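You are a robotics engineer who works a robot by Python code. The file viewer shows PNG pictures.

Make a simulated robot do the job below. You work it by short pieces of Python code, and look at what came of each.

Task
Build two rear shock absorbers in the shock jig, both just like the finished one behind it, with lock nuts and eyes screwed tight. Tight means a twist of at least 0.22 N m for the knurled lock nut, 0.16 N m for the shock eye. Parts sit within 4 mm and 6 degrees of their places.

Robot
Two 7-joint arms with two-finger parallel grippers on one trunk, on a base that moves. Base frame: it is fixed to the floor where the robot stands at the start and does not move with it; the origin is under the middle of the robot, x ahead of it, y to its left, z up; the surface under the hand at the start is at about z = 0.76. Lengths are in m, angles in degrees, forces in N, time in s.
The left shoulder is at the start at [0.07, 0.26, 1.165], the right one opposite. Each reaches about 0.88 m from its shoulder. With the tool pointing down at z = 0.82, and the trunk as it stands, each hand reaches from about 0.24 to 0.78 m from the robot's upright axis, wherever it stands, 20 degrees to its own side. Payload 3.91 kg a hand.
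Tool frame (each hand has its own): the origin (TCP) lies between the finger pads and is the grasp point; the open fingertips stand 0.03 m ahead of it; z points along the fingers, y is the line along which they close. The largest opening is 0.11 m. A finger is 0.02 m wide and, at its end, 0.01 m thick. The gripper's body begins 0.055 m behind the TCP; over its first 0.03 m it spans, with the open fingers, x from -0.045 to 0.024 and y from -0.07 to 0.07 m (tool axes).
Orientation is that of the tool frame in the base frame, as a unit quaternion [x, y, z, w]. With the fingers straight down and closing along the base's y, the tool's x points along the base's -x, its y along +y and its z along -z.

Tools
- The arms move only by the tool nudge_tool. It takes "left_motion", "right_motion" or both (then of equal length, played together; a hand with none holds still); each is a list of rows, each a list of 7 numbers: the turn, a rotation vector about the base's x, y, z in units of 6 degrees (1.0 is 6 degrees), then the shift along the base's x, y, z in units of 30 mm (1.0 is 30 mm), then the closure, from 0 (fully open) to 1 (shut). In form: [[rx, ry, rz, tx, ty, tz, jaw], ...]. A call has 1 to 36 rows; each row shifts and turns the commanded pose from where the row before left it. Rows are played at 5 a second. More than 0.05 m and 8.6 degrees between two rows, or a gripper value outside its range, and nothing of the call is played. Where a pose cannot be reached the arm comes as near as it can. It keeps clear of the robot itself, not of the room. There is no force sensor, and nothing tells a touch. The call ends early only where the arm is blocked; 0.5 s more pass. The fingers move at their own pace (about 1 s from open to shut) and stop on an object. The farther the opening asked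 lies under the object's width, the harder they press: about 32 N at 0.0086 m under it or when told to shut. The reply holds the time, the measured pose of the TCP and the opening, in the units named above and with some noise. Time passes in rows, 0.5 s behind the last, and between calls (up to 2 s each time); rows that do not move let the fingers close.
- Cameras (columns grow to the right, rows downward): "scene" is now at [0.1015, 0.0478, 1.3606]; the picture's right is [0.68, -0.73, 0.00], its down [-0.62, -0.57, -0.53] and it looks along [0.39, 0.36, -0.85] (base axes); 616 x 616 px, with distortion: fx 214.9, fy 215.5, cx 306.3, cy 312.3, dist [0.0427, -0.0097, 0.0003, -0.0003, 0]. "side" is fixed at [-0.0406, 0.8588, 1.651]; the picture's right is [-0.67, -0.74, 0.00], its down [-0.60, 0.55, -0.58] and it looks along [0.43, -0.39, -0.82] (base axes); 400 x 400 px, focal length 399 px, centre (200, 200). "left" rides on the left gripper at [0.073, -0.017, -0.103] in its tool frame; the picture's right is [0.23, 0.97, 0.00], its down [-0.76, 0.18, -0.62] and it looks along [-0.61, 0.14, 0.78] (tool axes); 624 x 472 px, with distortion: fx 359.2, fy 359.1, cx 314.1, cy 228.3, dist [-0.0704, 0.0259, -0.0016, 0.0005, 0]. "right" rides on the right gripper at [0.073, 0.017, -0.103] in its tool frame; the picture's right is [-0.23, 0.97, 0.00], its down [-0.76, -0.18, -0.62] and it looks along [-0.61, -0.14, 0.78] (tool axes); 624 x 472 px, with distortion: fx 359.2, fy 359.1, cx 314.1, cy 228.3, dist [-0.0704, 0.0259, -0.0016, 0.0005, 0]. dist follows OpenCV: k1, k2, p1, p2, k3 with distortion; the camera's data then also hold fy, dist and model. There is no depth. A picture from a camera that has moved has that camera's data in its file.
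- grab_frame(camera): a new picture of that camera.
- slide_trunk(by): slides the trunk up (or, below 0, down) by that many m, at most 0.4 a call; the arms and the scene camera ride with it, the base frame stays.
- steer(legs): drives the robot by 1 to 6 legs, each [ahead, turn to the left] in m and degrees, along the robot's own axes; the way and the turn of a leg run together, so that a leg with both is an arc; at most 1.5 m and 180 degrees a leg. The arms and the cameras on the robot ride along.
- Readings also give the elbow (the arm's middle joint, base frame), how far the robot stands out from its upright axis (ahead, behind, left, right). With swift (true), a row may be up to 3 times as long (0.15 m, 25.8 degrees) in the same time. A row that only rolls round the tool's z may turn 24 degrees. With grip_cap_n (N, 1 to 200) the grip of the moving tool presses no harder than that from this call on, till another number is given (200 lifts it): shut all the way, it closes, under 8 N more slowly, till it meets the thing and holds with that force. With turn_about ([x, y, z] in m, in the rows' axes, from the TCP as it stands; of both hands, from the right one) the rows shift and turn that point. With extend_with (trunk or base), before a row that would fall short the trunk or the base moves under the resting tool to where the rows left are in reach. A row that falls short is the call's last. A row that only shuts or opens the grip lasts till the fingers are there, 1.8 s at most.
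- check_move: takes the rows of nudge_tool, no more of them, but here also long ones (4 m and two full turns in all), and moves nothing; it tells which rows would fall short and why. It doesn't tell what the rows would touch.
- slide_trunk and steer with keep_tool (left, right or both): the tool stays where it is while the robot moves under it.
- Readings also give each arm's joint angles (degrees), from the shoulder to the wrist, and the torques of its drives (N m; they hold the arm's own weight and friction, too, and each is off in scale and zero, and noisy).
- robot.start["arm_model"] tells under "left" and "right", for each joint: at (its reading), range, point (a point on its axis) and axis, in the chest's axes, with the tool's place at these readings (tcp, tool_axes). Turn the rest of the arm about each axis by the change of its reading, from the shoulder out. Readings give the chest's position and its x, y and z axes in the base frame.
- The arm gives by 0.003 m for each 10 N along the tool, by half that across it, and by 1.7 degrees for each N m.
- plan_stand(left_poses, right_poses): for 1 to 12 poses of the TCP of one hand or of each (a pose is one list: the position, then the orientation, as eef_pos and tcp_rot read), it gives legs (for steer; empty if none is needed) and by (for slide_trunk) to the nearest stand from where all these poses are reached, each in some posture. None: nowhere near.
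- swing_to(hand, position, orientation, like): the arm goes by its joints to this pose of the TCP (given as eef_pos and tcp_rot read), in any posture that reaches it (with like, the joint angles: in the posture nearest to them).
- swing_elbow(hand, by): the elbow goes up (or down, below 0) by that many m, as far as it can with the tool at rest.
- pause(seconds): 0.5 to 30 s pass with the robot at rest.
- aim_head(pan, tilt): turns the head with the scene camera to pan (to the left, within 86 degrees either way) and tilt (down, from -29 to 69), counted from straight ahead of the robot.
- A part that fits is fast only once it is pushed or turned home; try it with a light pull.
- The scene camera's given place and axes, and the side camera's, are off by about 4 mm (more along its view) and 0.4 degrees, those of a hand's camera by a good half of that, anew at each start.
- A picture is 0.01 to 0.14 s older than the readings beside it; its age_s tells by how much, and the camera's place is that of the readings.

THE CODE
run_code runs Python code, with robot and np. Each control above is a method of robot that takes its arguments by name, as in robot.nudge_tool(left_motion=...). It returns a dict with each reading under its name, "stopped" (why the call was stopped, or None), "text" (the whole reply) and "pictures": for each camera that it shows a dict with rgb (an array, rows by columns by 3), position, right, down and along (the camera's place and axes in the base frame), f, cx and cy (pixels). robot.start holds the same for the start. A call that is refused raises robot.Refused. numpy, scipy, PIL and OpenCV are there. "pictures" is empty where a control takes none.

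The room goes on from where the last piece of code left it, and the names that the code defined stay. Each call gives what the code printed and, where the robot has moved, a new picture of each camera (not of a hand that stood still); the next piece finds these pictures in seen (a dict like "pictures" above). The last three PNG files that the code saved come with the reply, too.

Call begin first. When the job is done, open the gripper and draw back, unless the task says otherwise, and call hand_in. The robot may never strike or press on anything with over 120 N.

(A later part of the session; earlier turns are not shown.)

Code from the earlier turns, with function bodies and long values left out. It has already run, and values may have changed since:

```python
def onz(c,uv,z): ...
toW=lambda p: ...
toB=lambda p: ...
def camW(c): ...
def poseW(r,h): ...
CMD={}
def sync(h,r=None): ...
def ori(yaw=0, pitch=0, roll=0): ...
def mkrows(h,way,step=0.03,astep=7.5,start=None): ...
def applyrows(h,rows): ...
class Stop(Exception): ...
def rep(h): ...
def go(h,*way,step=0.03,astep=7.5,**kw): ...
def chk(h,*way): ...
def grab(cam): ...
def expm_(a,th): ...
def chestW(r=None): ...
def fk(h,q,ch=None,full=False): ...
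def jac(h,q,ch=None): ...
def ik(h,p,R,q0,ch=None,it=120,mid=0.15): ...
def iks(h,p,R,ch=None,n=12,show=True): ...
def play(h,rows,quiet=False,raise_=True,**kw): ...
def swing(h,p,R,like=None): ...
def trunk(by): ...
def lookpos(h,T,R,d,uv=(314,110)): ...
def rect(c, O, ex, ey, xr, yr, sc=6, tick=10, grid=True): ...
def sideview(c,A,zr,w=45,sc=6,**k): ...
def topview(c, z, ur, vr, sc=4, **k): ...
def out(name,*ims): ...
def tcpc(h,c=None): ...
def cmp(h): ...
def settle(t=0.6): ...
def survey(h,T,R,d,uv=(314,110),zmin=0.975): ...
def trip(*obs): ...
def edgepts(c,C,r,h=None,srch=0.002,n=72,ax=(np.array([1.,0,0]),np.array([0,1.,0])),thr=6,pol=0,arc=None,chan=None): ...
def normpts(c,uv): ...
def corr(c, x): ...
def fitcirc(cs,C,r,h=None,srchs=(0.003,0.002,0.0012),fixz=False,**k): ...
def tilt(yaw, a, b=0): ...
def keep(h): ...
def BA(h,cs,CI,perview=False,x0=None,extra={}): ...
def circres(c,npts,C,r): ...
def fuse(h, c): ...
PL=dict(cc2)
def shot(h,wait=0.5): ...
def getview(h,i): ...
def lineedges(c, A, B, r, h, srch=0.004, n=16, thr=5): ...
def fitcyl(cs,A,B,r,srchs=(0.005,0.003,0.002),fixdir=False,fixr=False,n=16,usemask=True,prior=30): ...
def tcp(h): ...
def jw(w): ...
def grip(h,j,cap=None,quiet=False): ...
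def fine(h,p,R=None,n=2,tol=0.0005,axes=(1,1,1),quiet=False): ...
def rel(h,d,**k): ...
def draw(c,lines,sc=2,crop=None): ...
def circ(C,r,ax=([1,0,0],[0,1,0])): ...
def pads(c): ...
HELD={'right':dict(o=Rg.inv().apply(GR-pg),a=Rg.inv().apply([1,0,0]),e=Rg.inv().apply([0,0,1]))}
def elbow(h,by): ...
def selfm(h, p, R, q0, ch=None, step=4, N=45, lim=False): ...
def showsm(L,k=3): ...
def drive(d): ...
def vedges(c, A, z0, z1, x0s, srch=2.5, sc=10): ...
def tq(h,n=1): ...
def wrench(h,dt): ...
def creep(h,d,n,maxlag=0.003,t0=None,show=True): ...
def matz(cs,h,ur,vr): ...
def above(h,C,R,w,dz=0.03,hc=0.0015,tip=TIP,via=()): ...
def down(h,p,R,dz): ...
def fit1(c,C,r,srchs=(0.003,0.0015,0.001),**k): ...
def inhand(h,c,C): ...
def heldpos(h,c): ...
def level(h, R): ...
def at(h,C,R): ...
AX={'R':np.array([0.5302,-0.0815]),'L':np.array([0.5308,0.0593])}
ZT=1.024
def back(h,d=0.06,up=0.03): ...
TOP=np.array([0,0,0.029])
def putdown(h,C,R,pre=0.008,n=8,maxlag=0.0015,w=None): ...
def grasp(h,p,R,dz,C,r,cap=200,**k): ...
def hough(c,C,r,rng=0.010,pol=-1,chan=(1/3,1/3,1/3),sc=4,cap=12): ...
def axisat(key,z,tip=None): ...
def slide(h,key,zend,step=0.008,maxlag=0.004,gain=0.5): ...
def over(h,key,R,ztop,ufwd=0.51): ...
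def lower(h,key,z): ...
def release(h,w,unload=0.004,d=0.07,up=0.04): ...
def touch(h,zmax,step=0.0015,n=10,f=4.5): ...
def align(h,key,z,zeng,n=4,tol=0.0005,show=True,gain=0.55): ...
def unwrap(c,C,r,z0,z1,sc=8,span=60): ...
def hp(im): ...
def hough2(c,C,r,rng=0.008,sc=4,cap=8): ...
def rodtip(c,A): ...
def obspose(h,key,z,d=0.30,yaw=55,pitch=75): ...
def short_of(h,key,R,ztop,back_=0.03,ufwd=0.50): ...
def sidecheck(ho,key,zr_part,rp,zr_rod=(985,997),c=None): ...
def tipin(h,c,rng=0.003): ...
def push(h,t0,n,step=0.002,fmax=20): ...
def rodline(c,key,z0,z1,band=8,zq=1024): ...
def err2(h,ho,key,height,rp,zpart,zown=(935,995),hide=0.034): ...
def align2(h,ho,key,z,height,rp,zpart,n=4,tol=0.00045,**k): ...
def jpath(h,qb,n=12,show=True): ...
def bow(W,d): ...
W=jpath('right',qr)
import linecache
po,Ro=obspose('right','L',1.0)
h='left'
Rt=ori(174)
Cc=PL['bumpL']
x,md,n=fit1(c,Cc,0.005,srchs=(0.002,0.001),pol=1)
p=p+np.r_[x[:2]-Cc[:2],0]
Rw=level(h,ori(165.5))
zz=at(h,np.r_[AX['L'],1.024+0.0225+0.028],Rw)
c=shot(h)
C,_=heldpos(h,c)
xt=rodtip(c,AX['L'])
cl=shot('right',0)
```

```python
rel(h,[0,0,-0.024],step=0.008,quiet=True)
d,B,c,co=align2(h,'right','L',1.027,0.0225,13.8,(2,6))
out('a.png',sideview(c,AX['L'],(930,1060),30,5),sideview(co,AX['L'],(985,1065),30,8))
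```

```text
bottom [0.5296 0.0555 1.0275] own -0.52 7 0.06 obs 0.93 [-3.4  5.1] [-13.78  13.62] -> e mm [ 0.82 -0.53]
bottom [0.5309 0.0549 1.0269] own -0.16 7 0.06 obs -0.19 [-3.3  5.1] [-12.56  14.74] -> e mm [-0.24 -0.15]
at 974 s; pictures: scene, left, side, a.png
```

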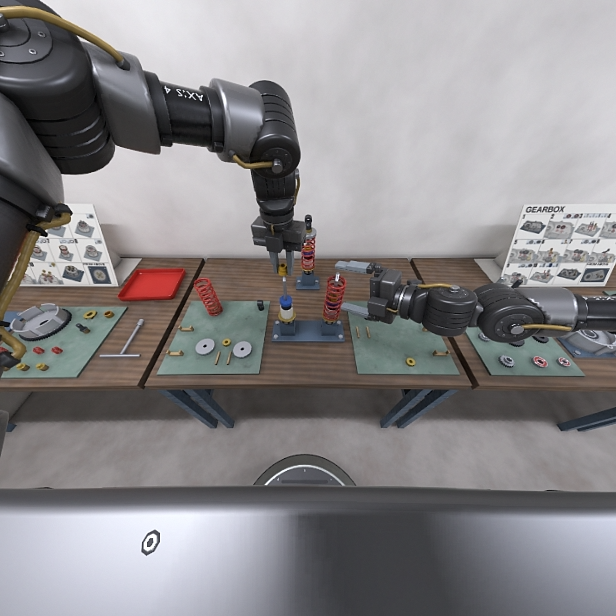

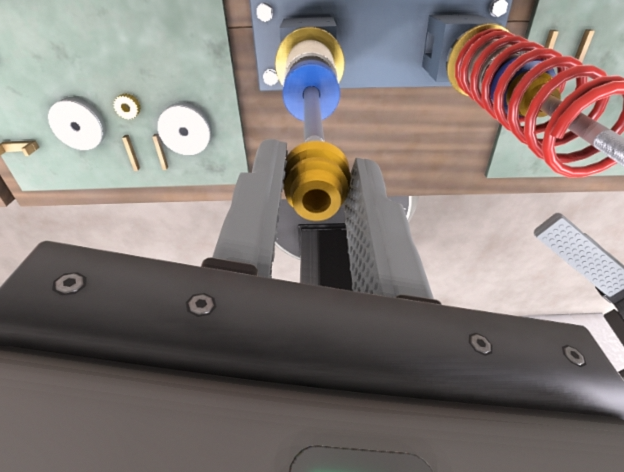

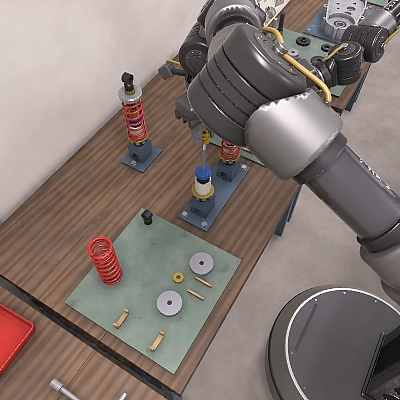

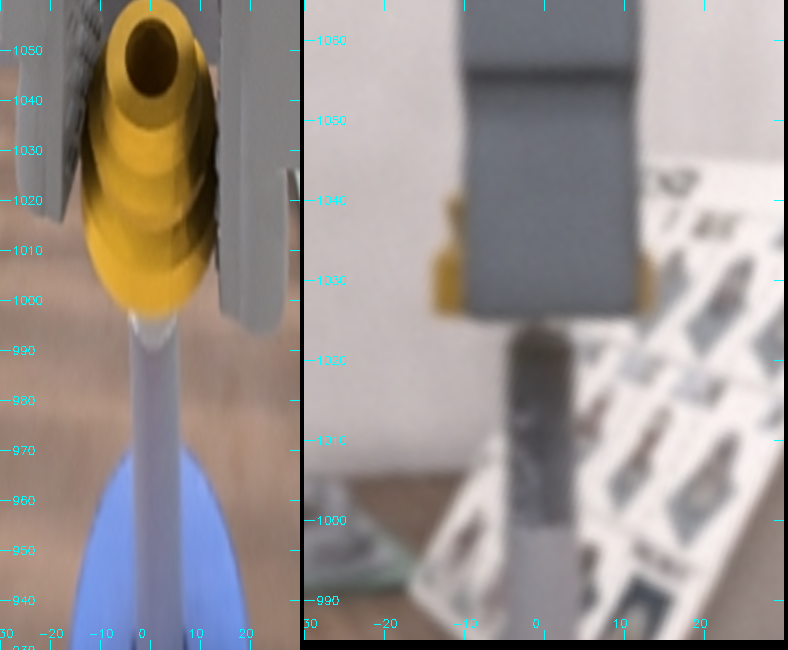

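```python
t0=tq(h,2)
rel(h,[0,0,-0.002],quiet=True); d,B,c,co=err2(h,'right','L',0.0225,13.8,(2,6))
if np.abs(d).max()>0.0004: rel(h,np.r_[d*0.6,0],quiet=True); d,B,c,co=err2(h,'right','L',0.0225,13.8,(2,6))
push(h,t0,7,step=0.0015,fmax=6)
out('a.png',sideview(shot('right',0),AX['L'],(975,1065),30,8))
```

```text
bottom [0.5299 0.0551 1.0253] own 0.07 7 0.04 obs 0.56 [-4.7  3.7] [-14.36  12.24] -> e mm [0.6  0.07]
bottom [0.5311 0.0552 1.0245] own 0.62 6 0.08 obs -0.61 [-4.5  3.8] [-13.34  13.86] -> e mm [-0.46  0.62]
part [0.5322 0.0555 1.0462] lag -1.5 F [1.  0.1 1.7] 0.0267
part [0.5304 0.0556 1.0446] lag -1.3 F [ 1.  -0.4  0.9] 0.0267
part [0.5314 0.0558 1.0426] lag -0.8 F [-0.1  0.3  0.5] 0.0267
part [0.5309 0.0548 1.0408] lag -0.6 F [-1.3  1.7  0.4] 0.0267
part [0.5306 0.0545 1.0391] lag -0.3 F [1.3 0.7 1.5] 0.0267
part [0.5304 0.0545 1.0391] lag -1.9 F [-0.7  0.8  0.5] 0.0267
part [0.5307 0.0556 1.0378] lag -2.0 F [-0.7  1.2  0.3] 0.0267
at 980 s; pictures: scene, left, side, a.png
```

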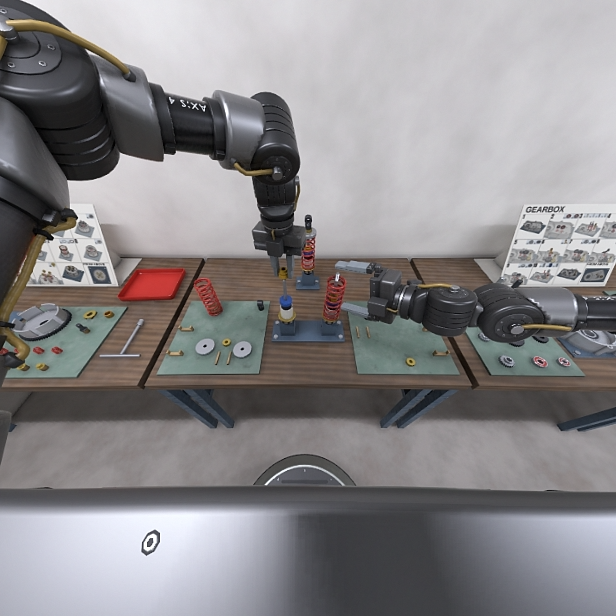

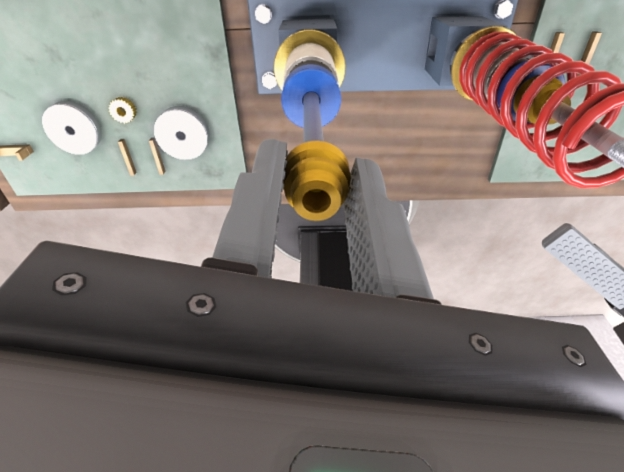

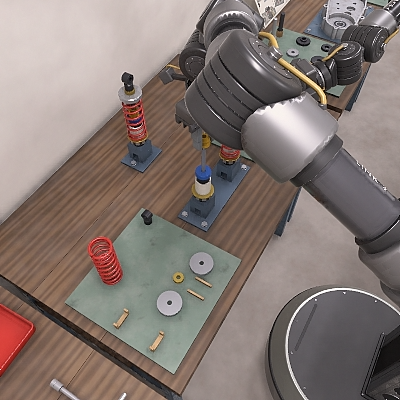

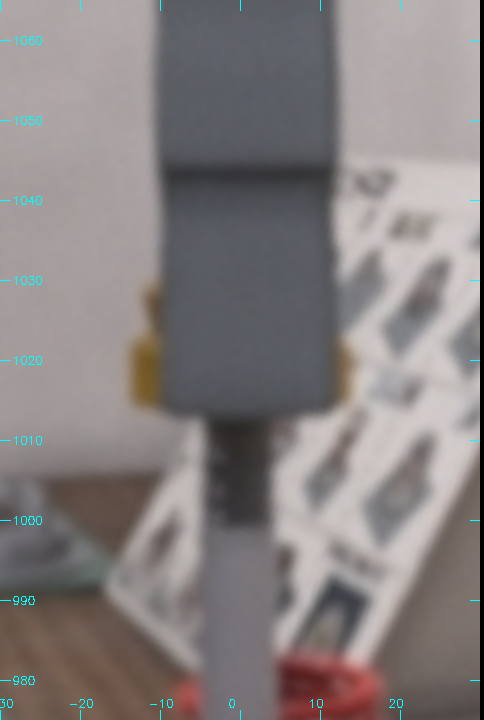

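```python
ok=slide(h,'L',0.967,step=0.007); print(tcp(h)[0])
grip(h,jw(0.045)); cl=shot('right'); a=sideview(cl,AX['L'],(890,1045),30,6)
rel(h,[0,0,0.10],step=0.015,quiet=True)
cl=shot('right'); out('a.png',a,sideview(cl,AX['L'],(890,1045),30,6))
```

```text
slid to [0.5312 0.0565 0.9672] F [ 1.   0.9 -0.7]
[0.5319 0.0567 0.9742]
left width 0.0448
at 990 s; pictures: scene, left, side, a.png
```

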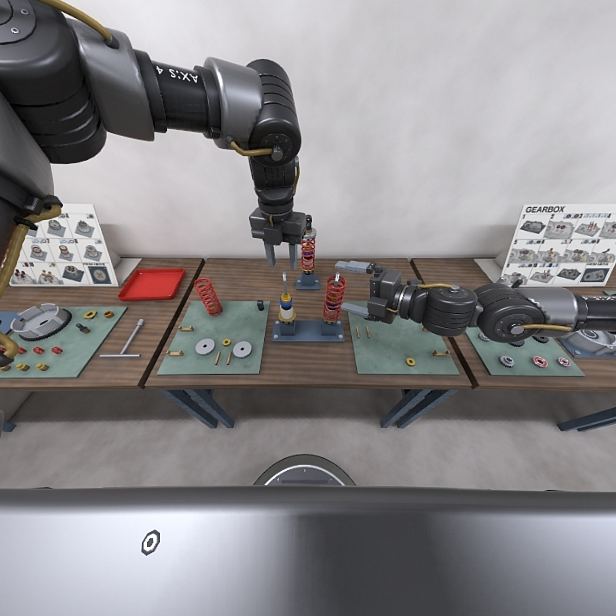

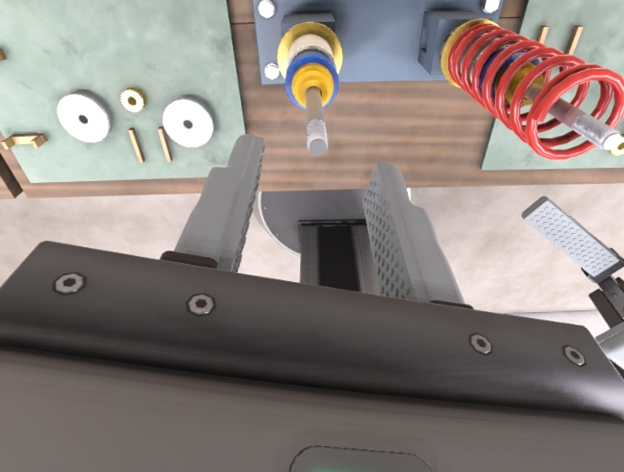

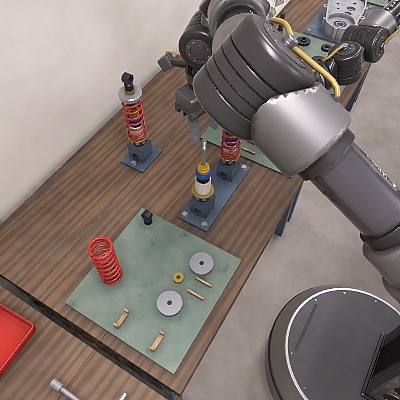

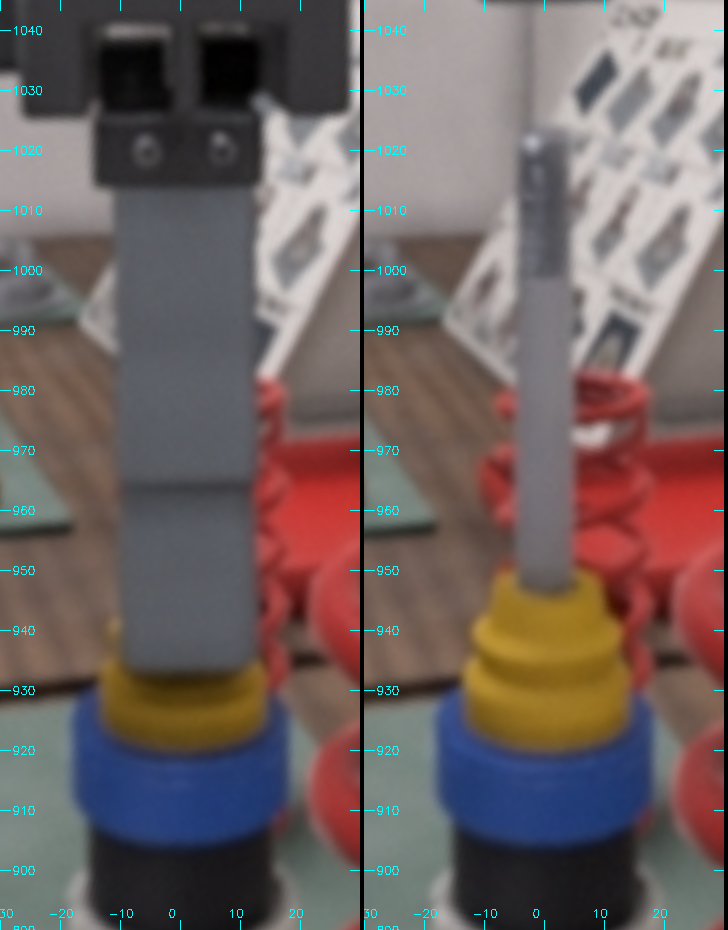

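```python
R=ori(165.5); P=np.array([0.617,0.335,0.897])
go(h,([0.55,0.15,1.08],),(P+[0,0,0.10],R,jw(0.075)),(P+[0,0,0.065],),quiet=True,step=0.025); fine(h,P+[0,0,0.065],R,n=1)
c=shot(h); Pq,sc=hough(c,[0.617,0.335,0.9085],0.0255,0.02,pol=-1,chan=(1,-0.5,-0.5)); print(Pq,sc)
x2,md,n=fit1(c,Pq,0.0195,srchs=(0.002,0.001),pol=0); print(x2,md,n)
out('r.png',draw(c,[circ(x2,x2[3]),circ(Pq,0.0255),circ([Pq[0],Pq[1],0.770],0.0255)]+pads(c),3,(150,0,500,300)))
```

```text
left fine: at [0.6176 0.3336 0.962 ] left mm [-0.6  1.4  0. ] [ 0.14 -0.08  0.11] q [107.6, 22.3, -130.5, 60.5, -67.9, 30.5, -66.0]
[0.6165 0.3345 0.9085] 11.795648574829102
[0.6173 0.3343 0.9085 0.0191] 0.59 73
at 995 s; pictures: scene, left, side, r.png
```

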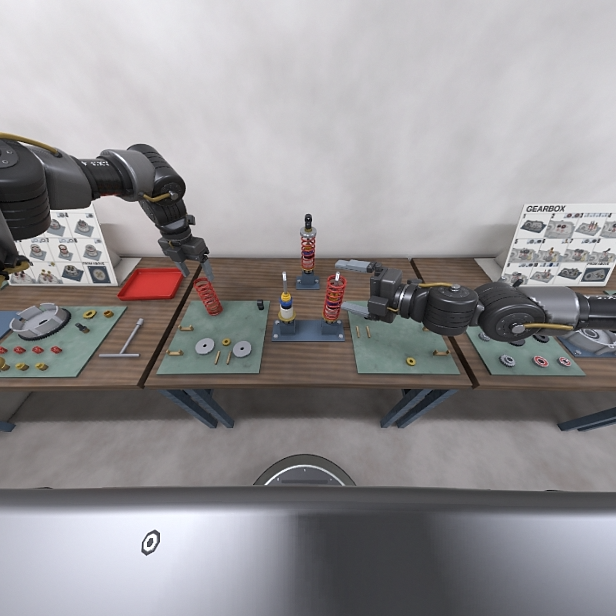

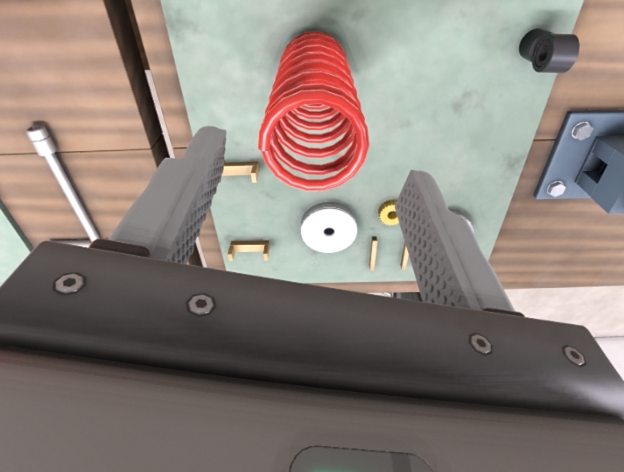

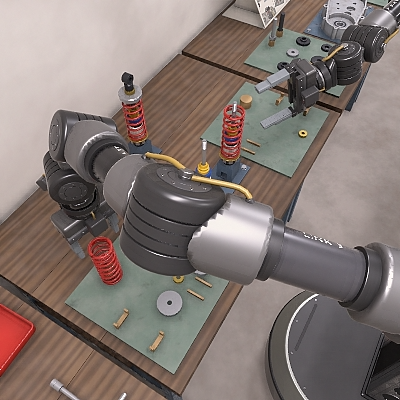

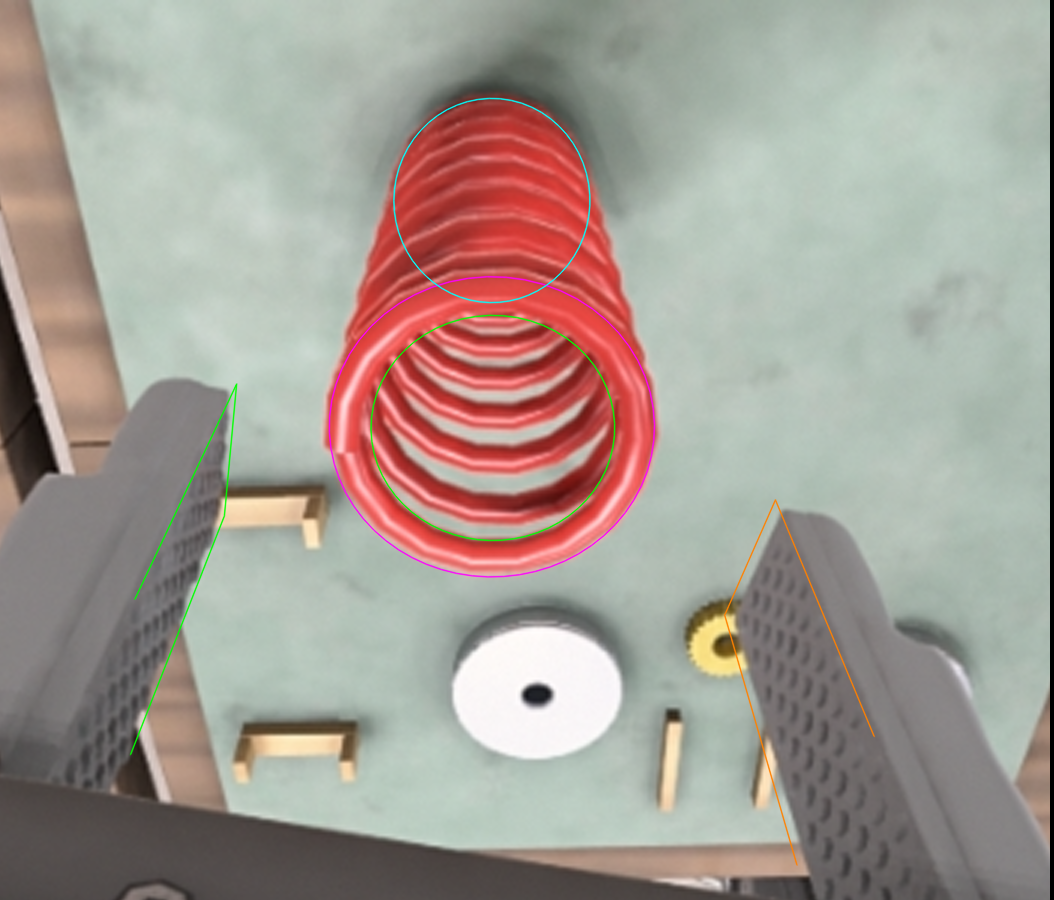

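```python
P=np.array([0.6168,0.3344,0.897])
rel(h,[0,0.0005,-0.06],step=0.012,quiet=True); fine(h,P,R)
grip(h,1.0,cap=20); c0=shot(h)
x3,md,n=fit1(c0,[0.6168,0.3344,0.9085],0.0255,srchs=(0.002,0.001),pol=0); print(x3,md,n)
HELD[h]=inhand(h,c0,[x3[0],x3[1],0.912]); print(HELD[h])
ok=creep(h,[0,0,0.008],3,maxlag=0.004); assert ok
rel(h,[0,0,0.05],step=0.01,quiet=True)
c=shot(h); C,ax=heldpos(h,c); print(C,ax,c['w'])
out('r.png',draw(c0,[circ([0.6168,0.3344,0.9085],0.0255),circ([0.6168,0.3344,0.7705],0.0255)]+pads(c0),2,(150,0,500,350)),draw(c,[circ(C-ax*0.0035,0.0255),circ(C-ax*0.1415,0.0255)]+pads(c),2,(150,0,500,350)))
R=level(h,ori(165.5)); pt=at(h,np.r_[AX['L'],1.186],R); print(pt)
chk(h,([0.61,0.32,1.10],R),([0.575,0.20,1.175],R),(pt+[0,0.03,0.004],R),(pt,R))
```

```text
left fine: at [0.616  0.3334 0.8974] left mm [ 0.8  1.  -0.4] [-0.28 -0.23  0.12] q [100.9, 22.4, -129.9, 59.6, -63.5, 25.9, -64.5]
left width 0.0507
[0.6171 0.3349 0.9085 0.0256] 0.5 73
{'o': array([ 0.0012,  0.0004, -0.0152]), 'a': array([-0.0041,  0.0006, -1.    ])}
0 p [0.6164 0.3348 0.9042] lag [-0.4  0.8  0.6] F [-1.7 -0.9 -4.7] w 0.0507
1 p [0.616  0.3349 0.9122] lag [0.  0.6 0.6] F [-2.9 -1.3 -2.9] w 0.0507
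2 p [0.6162 0.3349 0.9213] lag [-0.2  0.6 -0.5] F [-2.5 -0.9 -3.8] w 0.0507
[0.617  0.333  0.9857] [-0.0013  0.0029  1.    ] 0.0507
[0.5296 0.0554 1.1708]
every row is in reach
at 1005 s; pictures: scene, left, side, r.png
```

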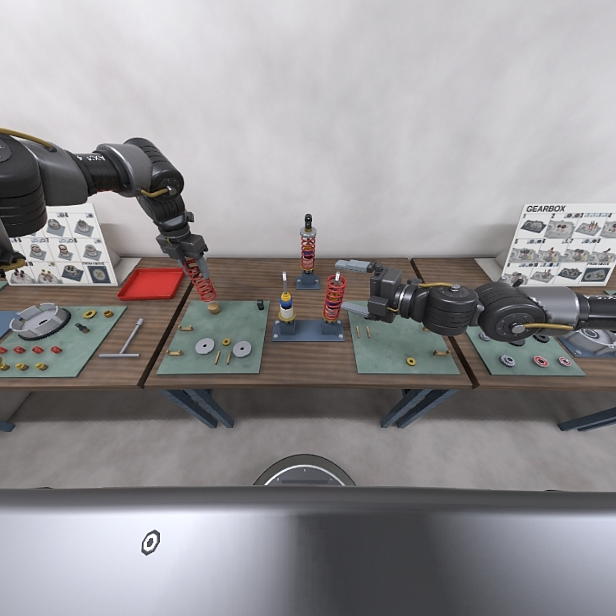

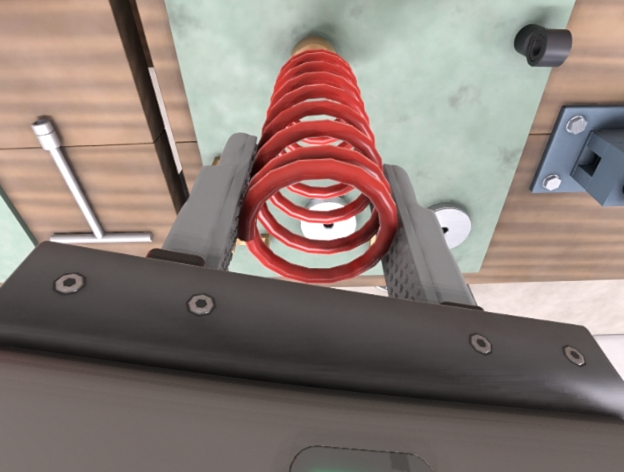

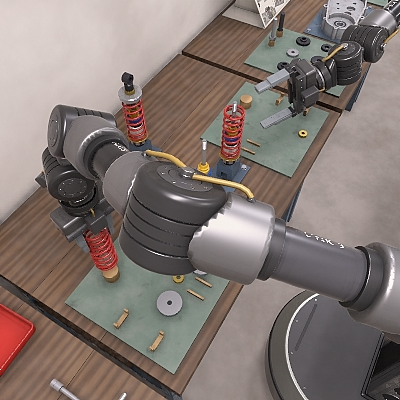

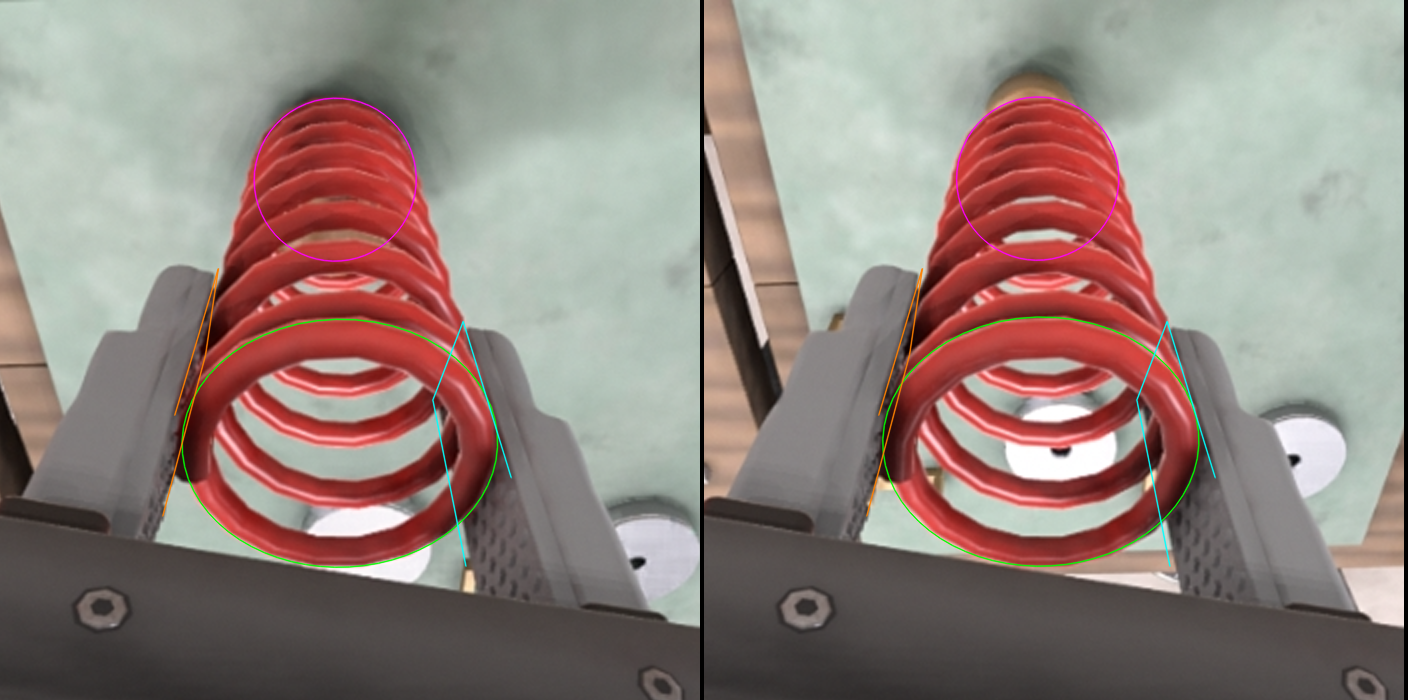

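```python
go(h,([0.61,0.32,1.10],R),([0.575,0.20,1.175],R),(pt+[0,0.03,0.004],R),quiet=True,step=0.025); go(h,(pt,R),quiet=True,step=0.012); fine(h,pt,R,n=1)
co=shot('right',0); a=sideview(co,AX['L'],(980,1120),40,5)
C,ax=heldpos(h,shot(h,0)); print(C,ax)
assert np.linalg.norm(C[:2]-AX['L'])<0.004
pt=at(h,np.r_[axisat('L',0.925),0.932+0.142],R)
go(h,(CMD[h][0]+(pt-tcp(h)[0]),),quiet=True,step=0.012); fine(h,pt,R)
c=shot(h); co=shot('right',0); C,ax=heldpos(h,c); print(C,ax)
L=[circ(C-ax*0.0035,0.0255),circ(C-ax*0.1415,0.0255),circ(np.r_[axisat('L',0.895),0.895],0.0193),circ(np.r_[axisat('L',0.853),0.853],0.0277)]
out('r.png',a,draw(c,L,4,(240,0,390,170)),sideview(co,axisat('L',0.92),(850,990),40,5))
```

```text
left fine: at [0.5293 0.0569 1.1699] left mm [ 0.3 -1.4  0.9] [-0.   -0.14  0.17] q [132.5, -3.7, -125.7, 70.5, -69.8, 52.6, -34.4]
[0.5304 0.0562 1.1851] [ 0.0024 -0.      1.    ]
left fine: at [0.5299 0.0572 1.059 ] left mm [-0.3  0.5 -0.2] [ 0.03 -0.09  0.05] q [121.3, 0.5, -121.7, 79.8, -64.7, 36.4, -25.6]
[0.531  0.0565 1.0742] [0.0016 0.0005 1.    ]
at 1017 s; pictures: scene, left, side, r.png
```

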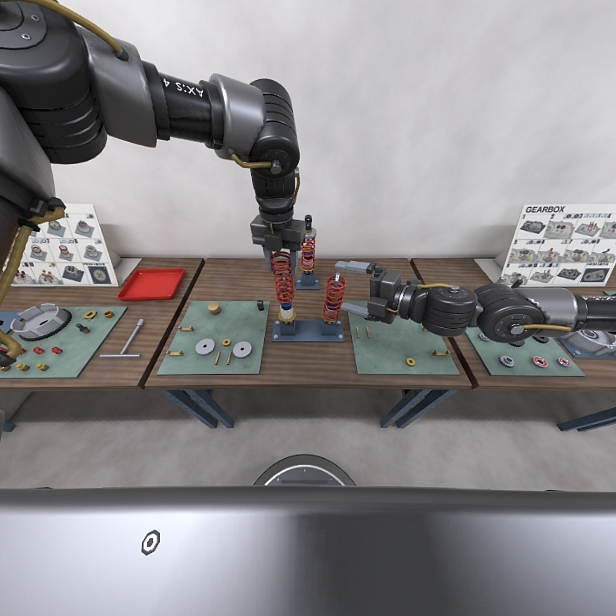

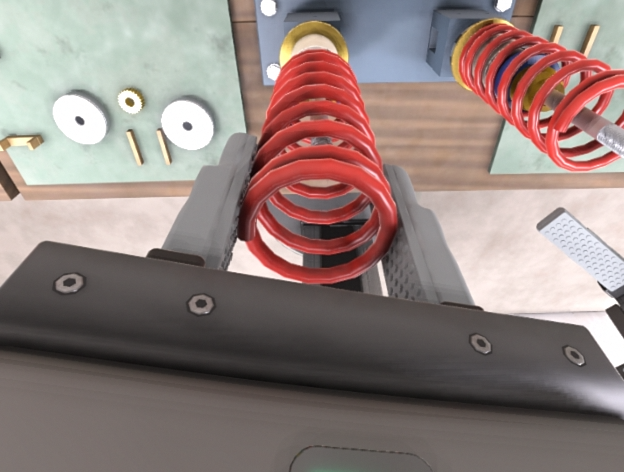

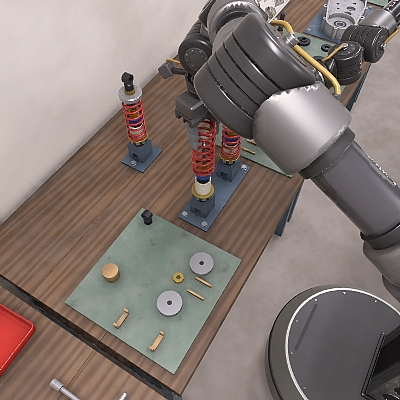

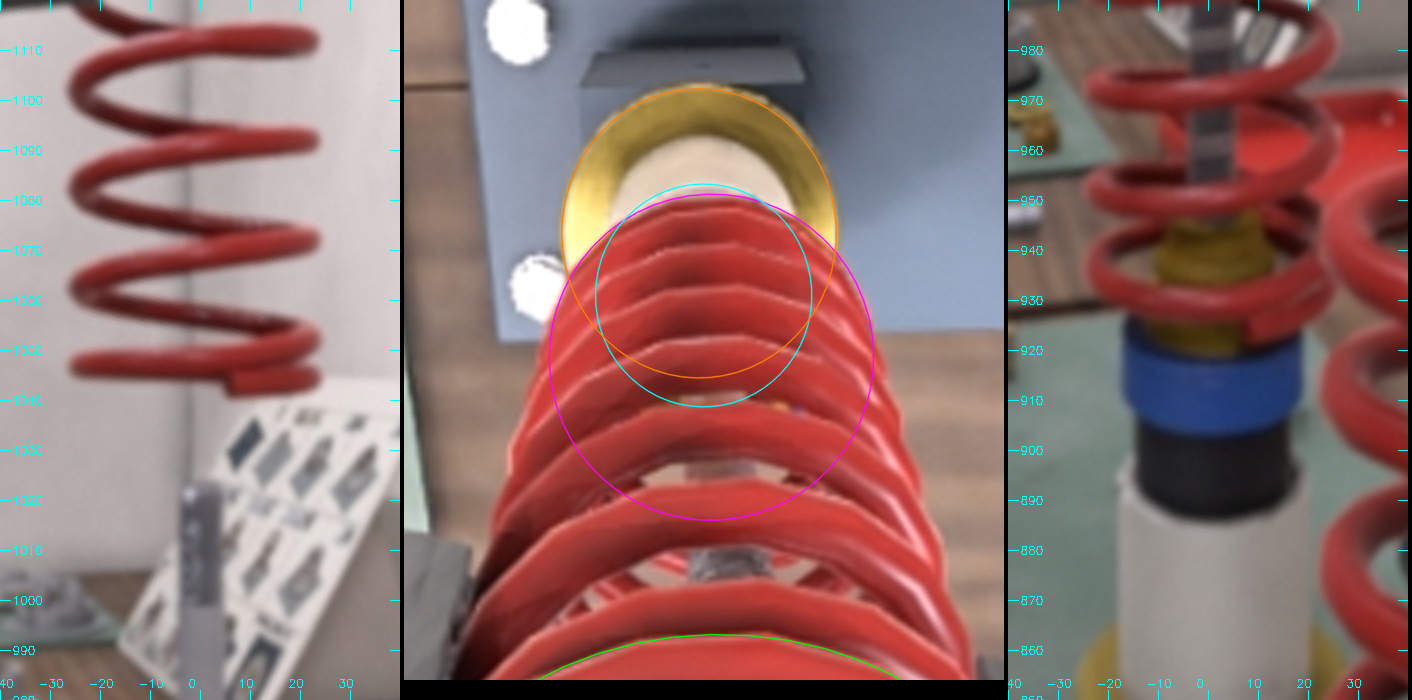

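```python
t0=tq(h,2); ok=creep(h,[0,0,-0.006],5,maxlag=0.003,t0=t0); print(ok)
co=shot('right'); a=sideview(co,axisat('L',0.92),(850,990),40,5)
if ok: ok=creep(h,[0,0,-0.004],4,maxlag=0.003,t0=t0); print(ok)
if ok: ok=creep(h,[0,0,-0.006],4,maxlag=0.003,t0=t0); print(ok)
c=shot(h); co=shot('right',0); C,ax=heldpos(h,c); print(C,ax)
out('r.png',a,sideview(co,axisat('L',0.92),(830,1050),40,4))
```

```text
0 p [0.5304 0.058  1.0527] lag [-0.5 -0.8  0.3] F [-0.6  0.7 -1.9] w 0.0507
1 p [0.5305 0.0575 1.0463] lag [-0.7 -0.4  0.7] F [ 3.2 -1.7 -0.6] w 0.0507
2 p [0.5291 0.058  1.0415] lag [ 0.8 -0.9 -0.5] F [-0.3  1.2  0.3] w 0.0507
3 p [0.5299 0.0567 1.0348] lag [-0.1  0.4  0.2] F [-0.3  0.5 -0.1] w 0.0507
4 p [0.5299 0.0564 1.0295] lag [-0.   0.7 -0.5] F [-1.2  2.5 -0.4] w 0.0507
True
0 p [0.5294 0.056  1.0262] lag [ 0.7  0.3 -0.7] F [ 4.7 -2.5 -0. ] w 0.0507
1 p [0.5301 0.0582 1.023 ] lag [-0.  -1.8 -1.5] F [ 3.2 -1.5 -1.1] w 0.0507
2 p [0.5302 0.0564 1.0164] lag [-0.1 -0.1  1. ] F [ 3.8 -1.2 -0.2] w 0.0507
3 p [0.5289 0.0565 1.0138] lag [ 1.2 -0.1 -0.4] F [ 4.  -0.6 -1.3] w 0.0507
True
0 p [0.5294 0.0568 1.008 ] lag [-0.5 -0.4 -0.2] F [ 5.3 -0.4 -0.9] w 0.0507
1 p [0.529  0.0571 1.001 ] lag [-0.1 -0.7  0.8] F [ 1.4  1.  -1.8] w 0.0507
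2 p [0.5299 0.0581 0.9954] lag [-1.  -1.7  0.4] F [ 2.5  0.5 -1.6] w 0.0507
3 p [0.5295 0.058  0.9914] lag [-0.6 -1.6 -1.6] F [ 5.5 -0.2 -2.4] w 0.0507
True
[0.5303 0.0573 1.0068] [ 0.0017 -0.0011  1.    ]
at 1026 s; pictures: scene, left, side, r.png
```

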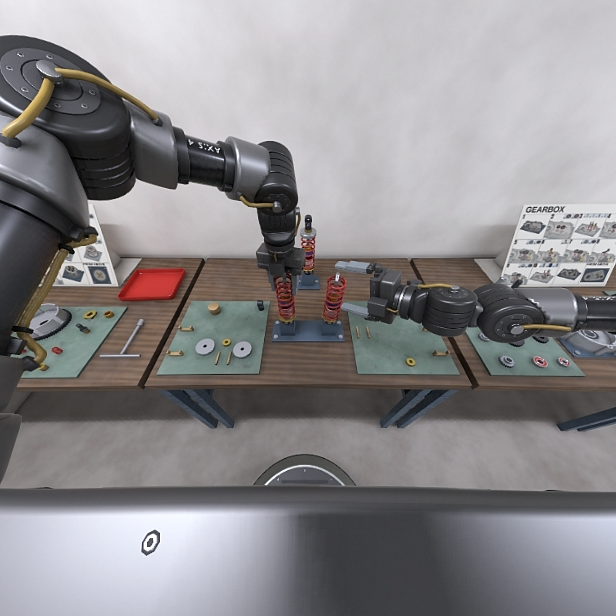

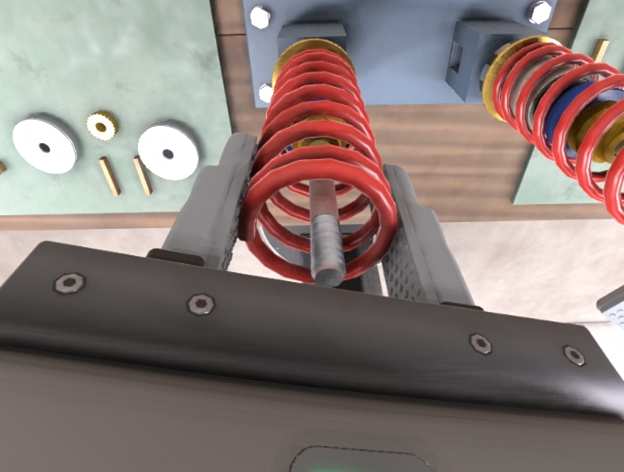

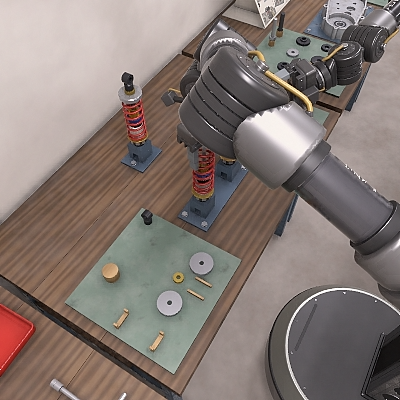

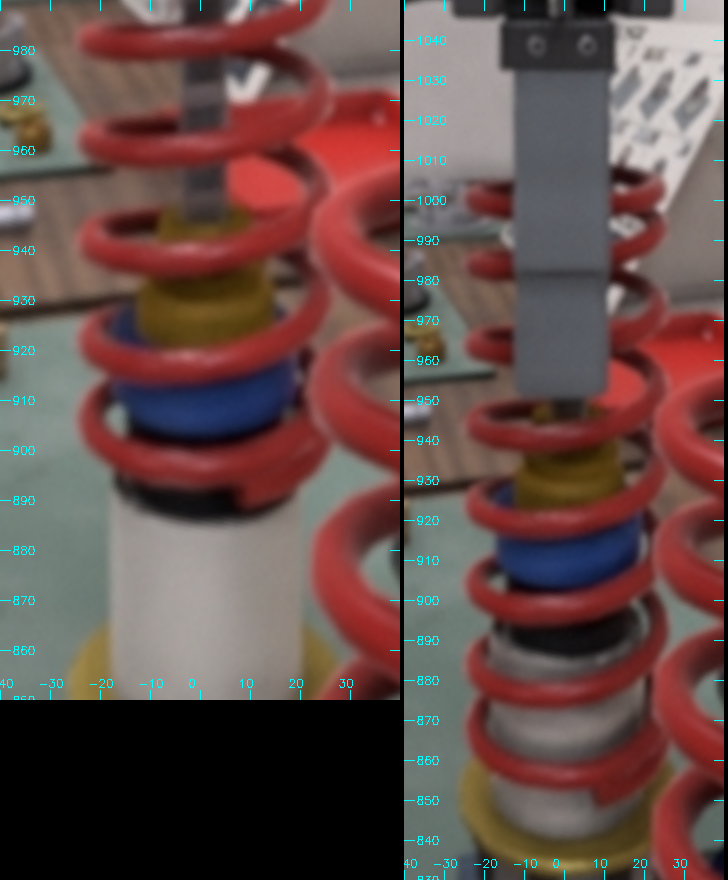

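```python
rel(h,[0,0,-0.004],quiet=True)
print(touch(h,0.985,step=0.002,n=7,f=4))
C,ax=heldpos(h,shot(h,0)); print(C)
rel(h,[0,0,0.002],quiet=True); grip(h,jw(0.075)); rel(h,[0,0,0.03],step=0.008,quiet=True); rel(h,[0,0,0.07],step=0.015,quiet=True)
c=shot(h); co=shot('right',0); xt=rodtip(c,AX['L']); print(xt)
a=sideview(co,axisat('L',0.92),(830,1050),40,4); b=draw(c,[circ(xt[0],xt[0][3])],4,(240,20,400,220))
Rt=ori(115); Cc=PL['plate1']
chk(h,([0.50,0.22,1.05],ori(150)),([Cc[0],Cc[1],0.90],Rt),([Cc[0],Cc[1],0.80],Rt))
out('r.png',a,b)
```

```text
[0.5288 0.0572 0.9841] -2.6 [-1.5  0.5 -0. ]
[0.5299 0.0574 0.9822] -2.6 [0.1 0.3 1.2]
[0.5298 0.0574 0.9818] -4.3 [ 0.7 -0.8  6.1]
True
[0.531  0.0567 0.997 ]
left width 0.0748
(array([0.5324, 0.0628, 1.024 , 0.004 ]), 0.24, 71)
every row is in reach
at 1033 s; pictures: scene, left, side, r.png
```

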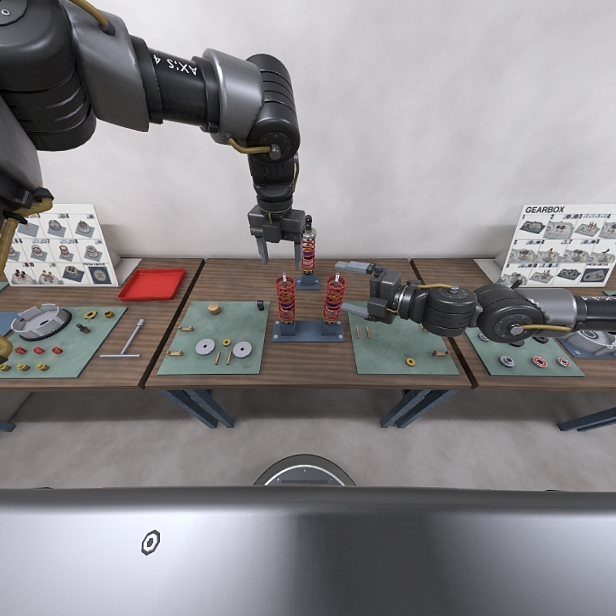

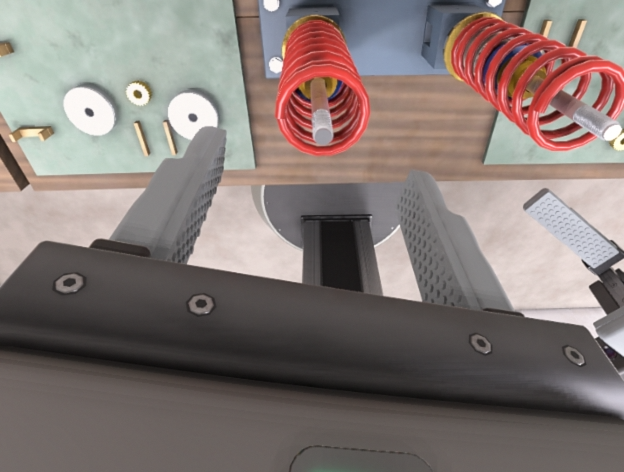

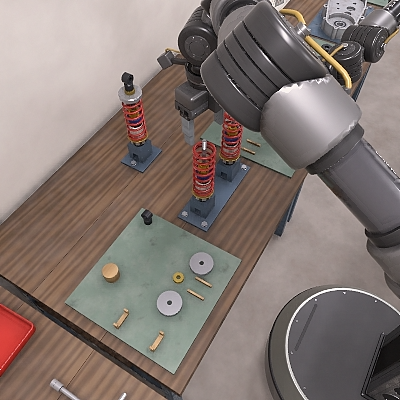

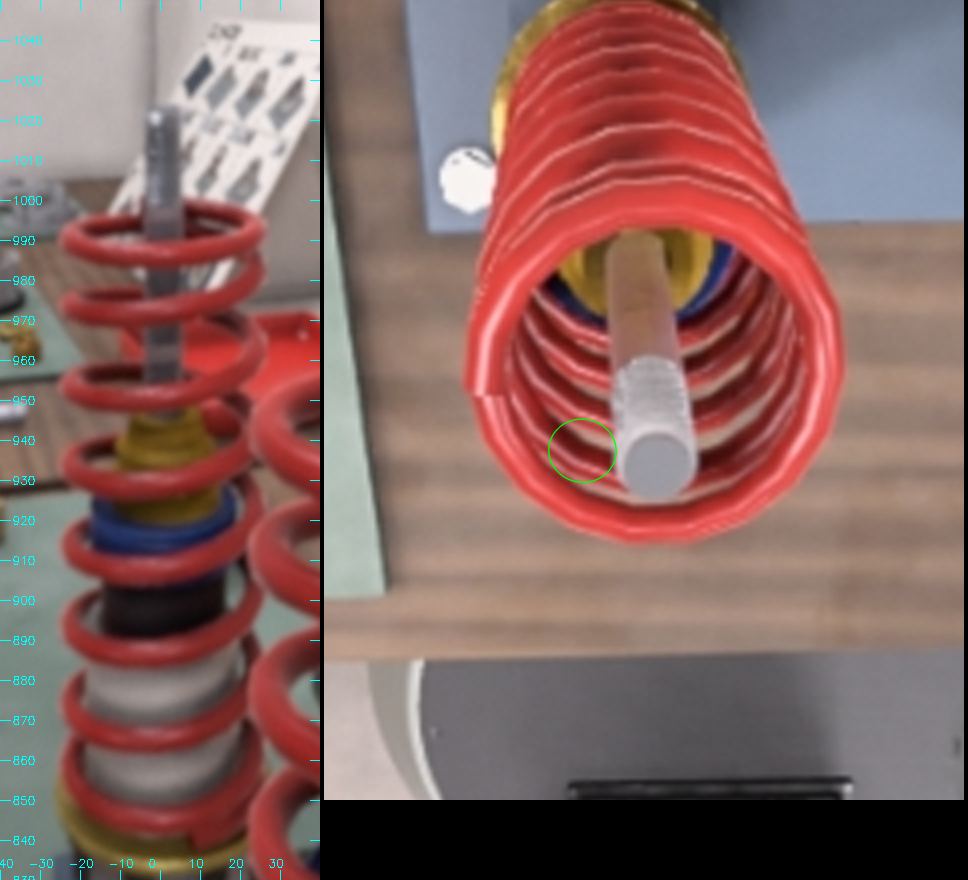

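```python
Pt=onz(c,(240+332/4-0.4,20+464/4-0.4),ZT); xt=fit1(c,Pt,0.004,srchs=(0.0006,0.0005),pol=0); print(Pt,xt); AX['L']=xt[0][:2].copy()
go(h,([0.50,0.22,1.05],ori(150)),([Cc[0],Cc[1],0.90],Rt),quiet=True,step=0.025)
p=above(h,Cc,Rt,0.072,dz=0.03,hc=0.002,tip=TOP)
c=shot(h,0); x,md,n=fit1(c,Cc,0.0052,srchs=(0.002,0.001),pol=1); print(x,md,n,Cc); xo,md,n=fit1(c,Cc,0.0289,srchs=(0.002,0.001),pol=-1); print(xo,md,n)
out('a.png',draw(c,[circ(x,x[3]),circ(xo,xo[3])]+pads(c),3,(150,20,480,300)))
```

```text
[0.5305 0.054  1.024 ] (array([0.5302, 0.0538, 1.024 , 0.0042]), 0.11, 73)
left fine: at [0.4589 0.325  0.8281] left mm [ 1.2 -0.4  0.9] [-0.24  0.12  0.04] q [97.7, 40.4, -124.7, 103.5, -60.0, -1.2, -93.6]
[0.4602 0.324  0.7802 0.0053] 0.34 73 [0.4602 0.3246 0.7802 0.0289]
[0.46   0.324  0.7802 0.0291] 0.23 73
at 1041 s; pictures: scene, left, side, a.png
```

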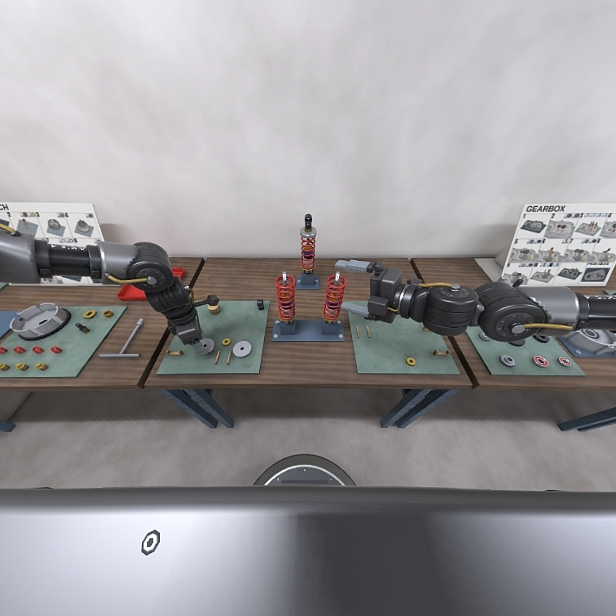

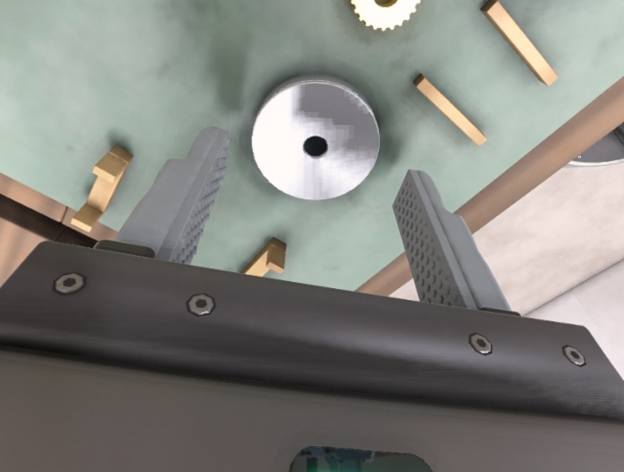

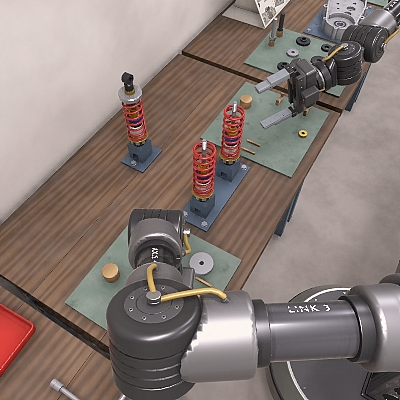

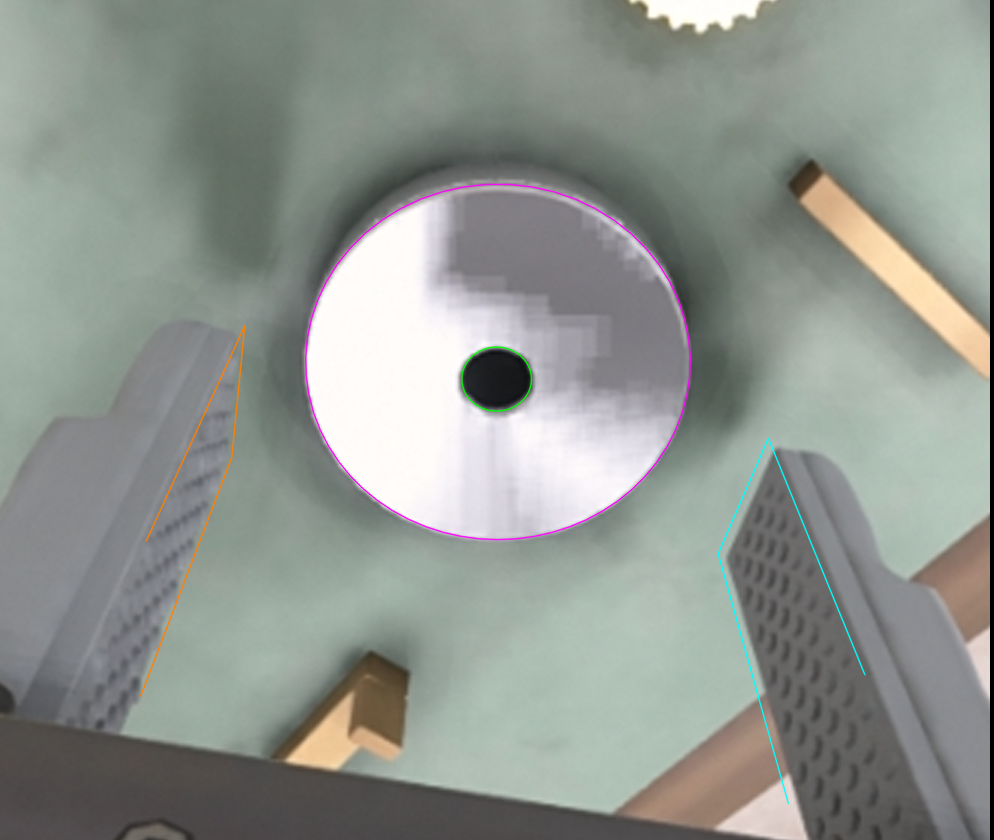

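```python
p=p+np.r_[x[:2]-Cc[:2],0]; fine(h,p+[0,0,0.03],Rt,n=1)
c=grasp(h,p,Rt,0.03,x,0.0053,cap=20,pol=1,srchs=(0.0015,0.001))
Rw=level(h,ori(165.5))
rel(h,[0.0,-0.01,0.08],quiet=True)
zz=at(h,np.r_[AX['L'],1.024+0.012+0.015],Rw)
go(h,([0.50,0.22,zz[2]+0.01],ori(150)),(zz+[0,0.04,0.01],Rw),(zz+[0,0,0.008],),(zz,),step=0.025,quiet=True); fine(h,zz,Rw,n=1)
c=shot(h); C,ax=heldpos(h,c); print(C,ax); cl=shot('right',0)
out('a.png',draw(c,[circ(C,0.0053),circ(C,0.029),circ(np.r_[AX['L'],ZT],0.004)],4,(220,30,410,260)),sideview(cl,AX['L'],(975,1075),40,8))
```

```text
left fine: at [0.4597 0.3236 0.8282] left mm [0.6 0.4 0.8] [-0.31  0.14  0.09] q [97.7, 40.1, -124.5, 103.3, -60.1, -1.0, -93.4]
left fine: at [0.46   0.3255 0.7981] left mm [ 0.2 -1.5  0.9] [ 0.13 -0.25  0.07] q [93.7, 39.4, -124.9, 100.2, -57.5, -2.4, -95.6]
left width 0.0574
part [0.46   0.3254 0.7802 0.005 ] 0.39 73 {'o': array([0.0001, 0.0002, 0.0178]), 'a': array([-0.0002,  0.0044, -1.    ])}
shift after lift mm [-0.12 -0.67] 0.006420510795660028 0.18 32 0.0573
left fine: at [0.531  0.055  1.0692] left mm [-0.8 -1.  -0.4] [ 0.11 -0.24  0.04] q [120.1, 0.8, -117.7, 77.5, -69.9, 35.4, -28.4]
[0.5309 0.0547 1.0514] [0.0042 0.0019 1.    ]
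at 1059 s; pictures: scene, left, side, a.png
```

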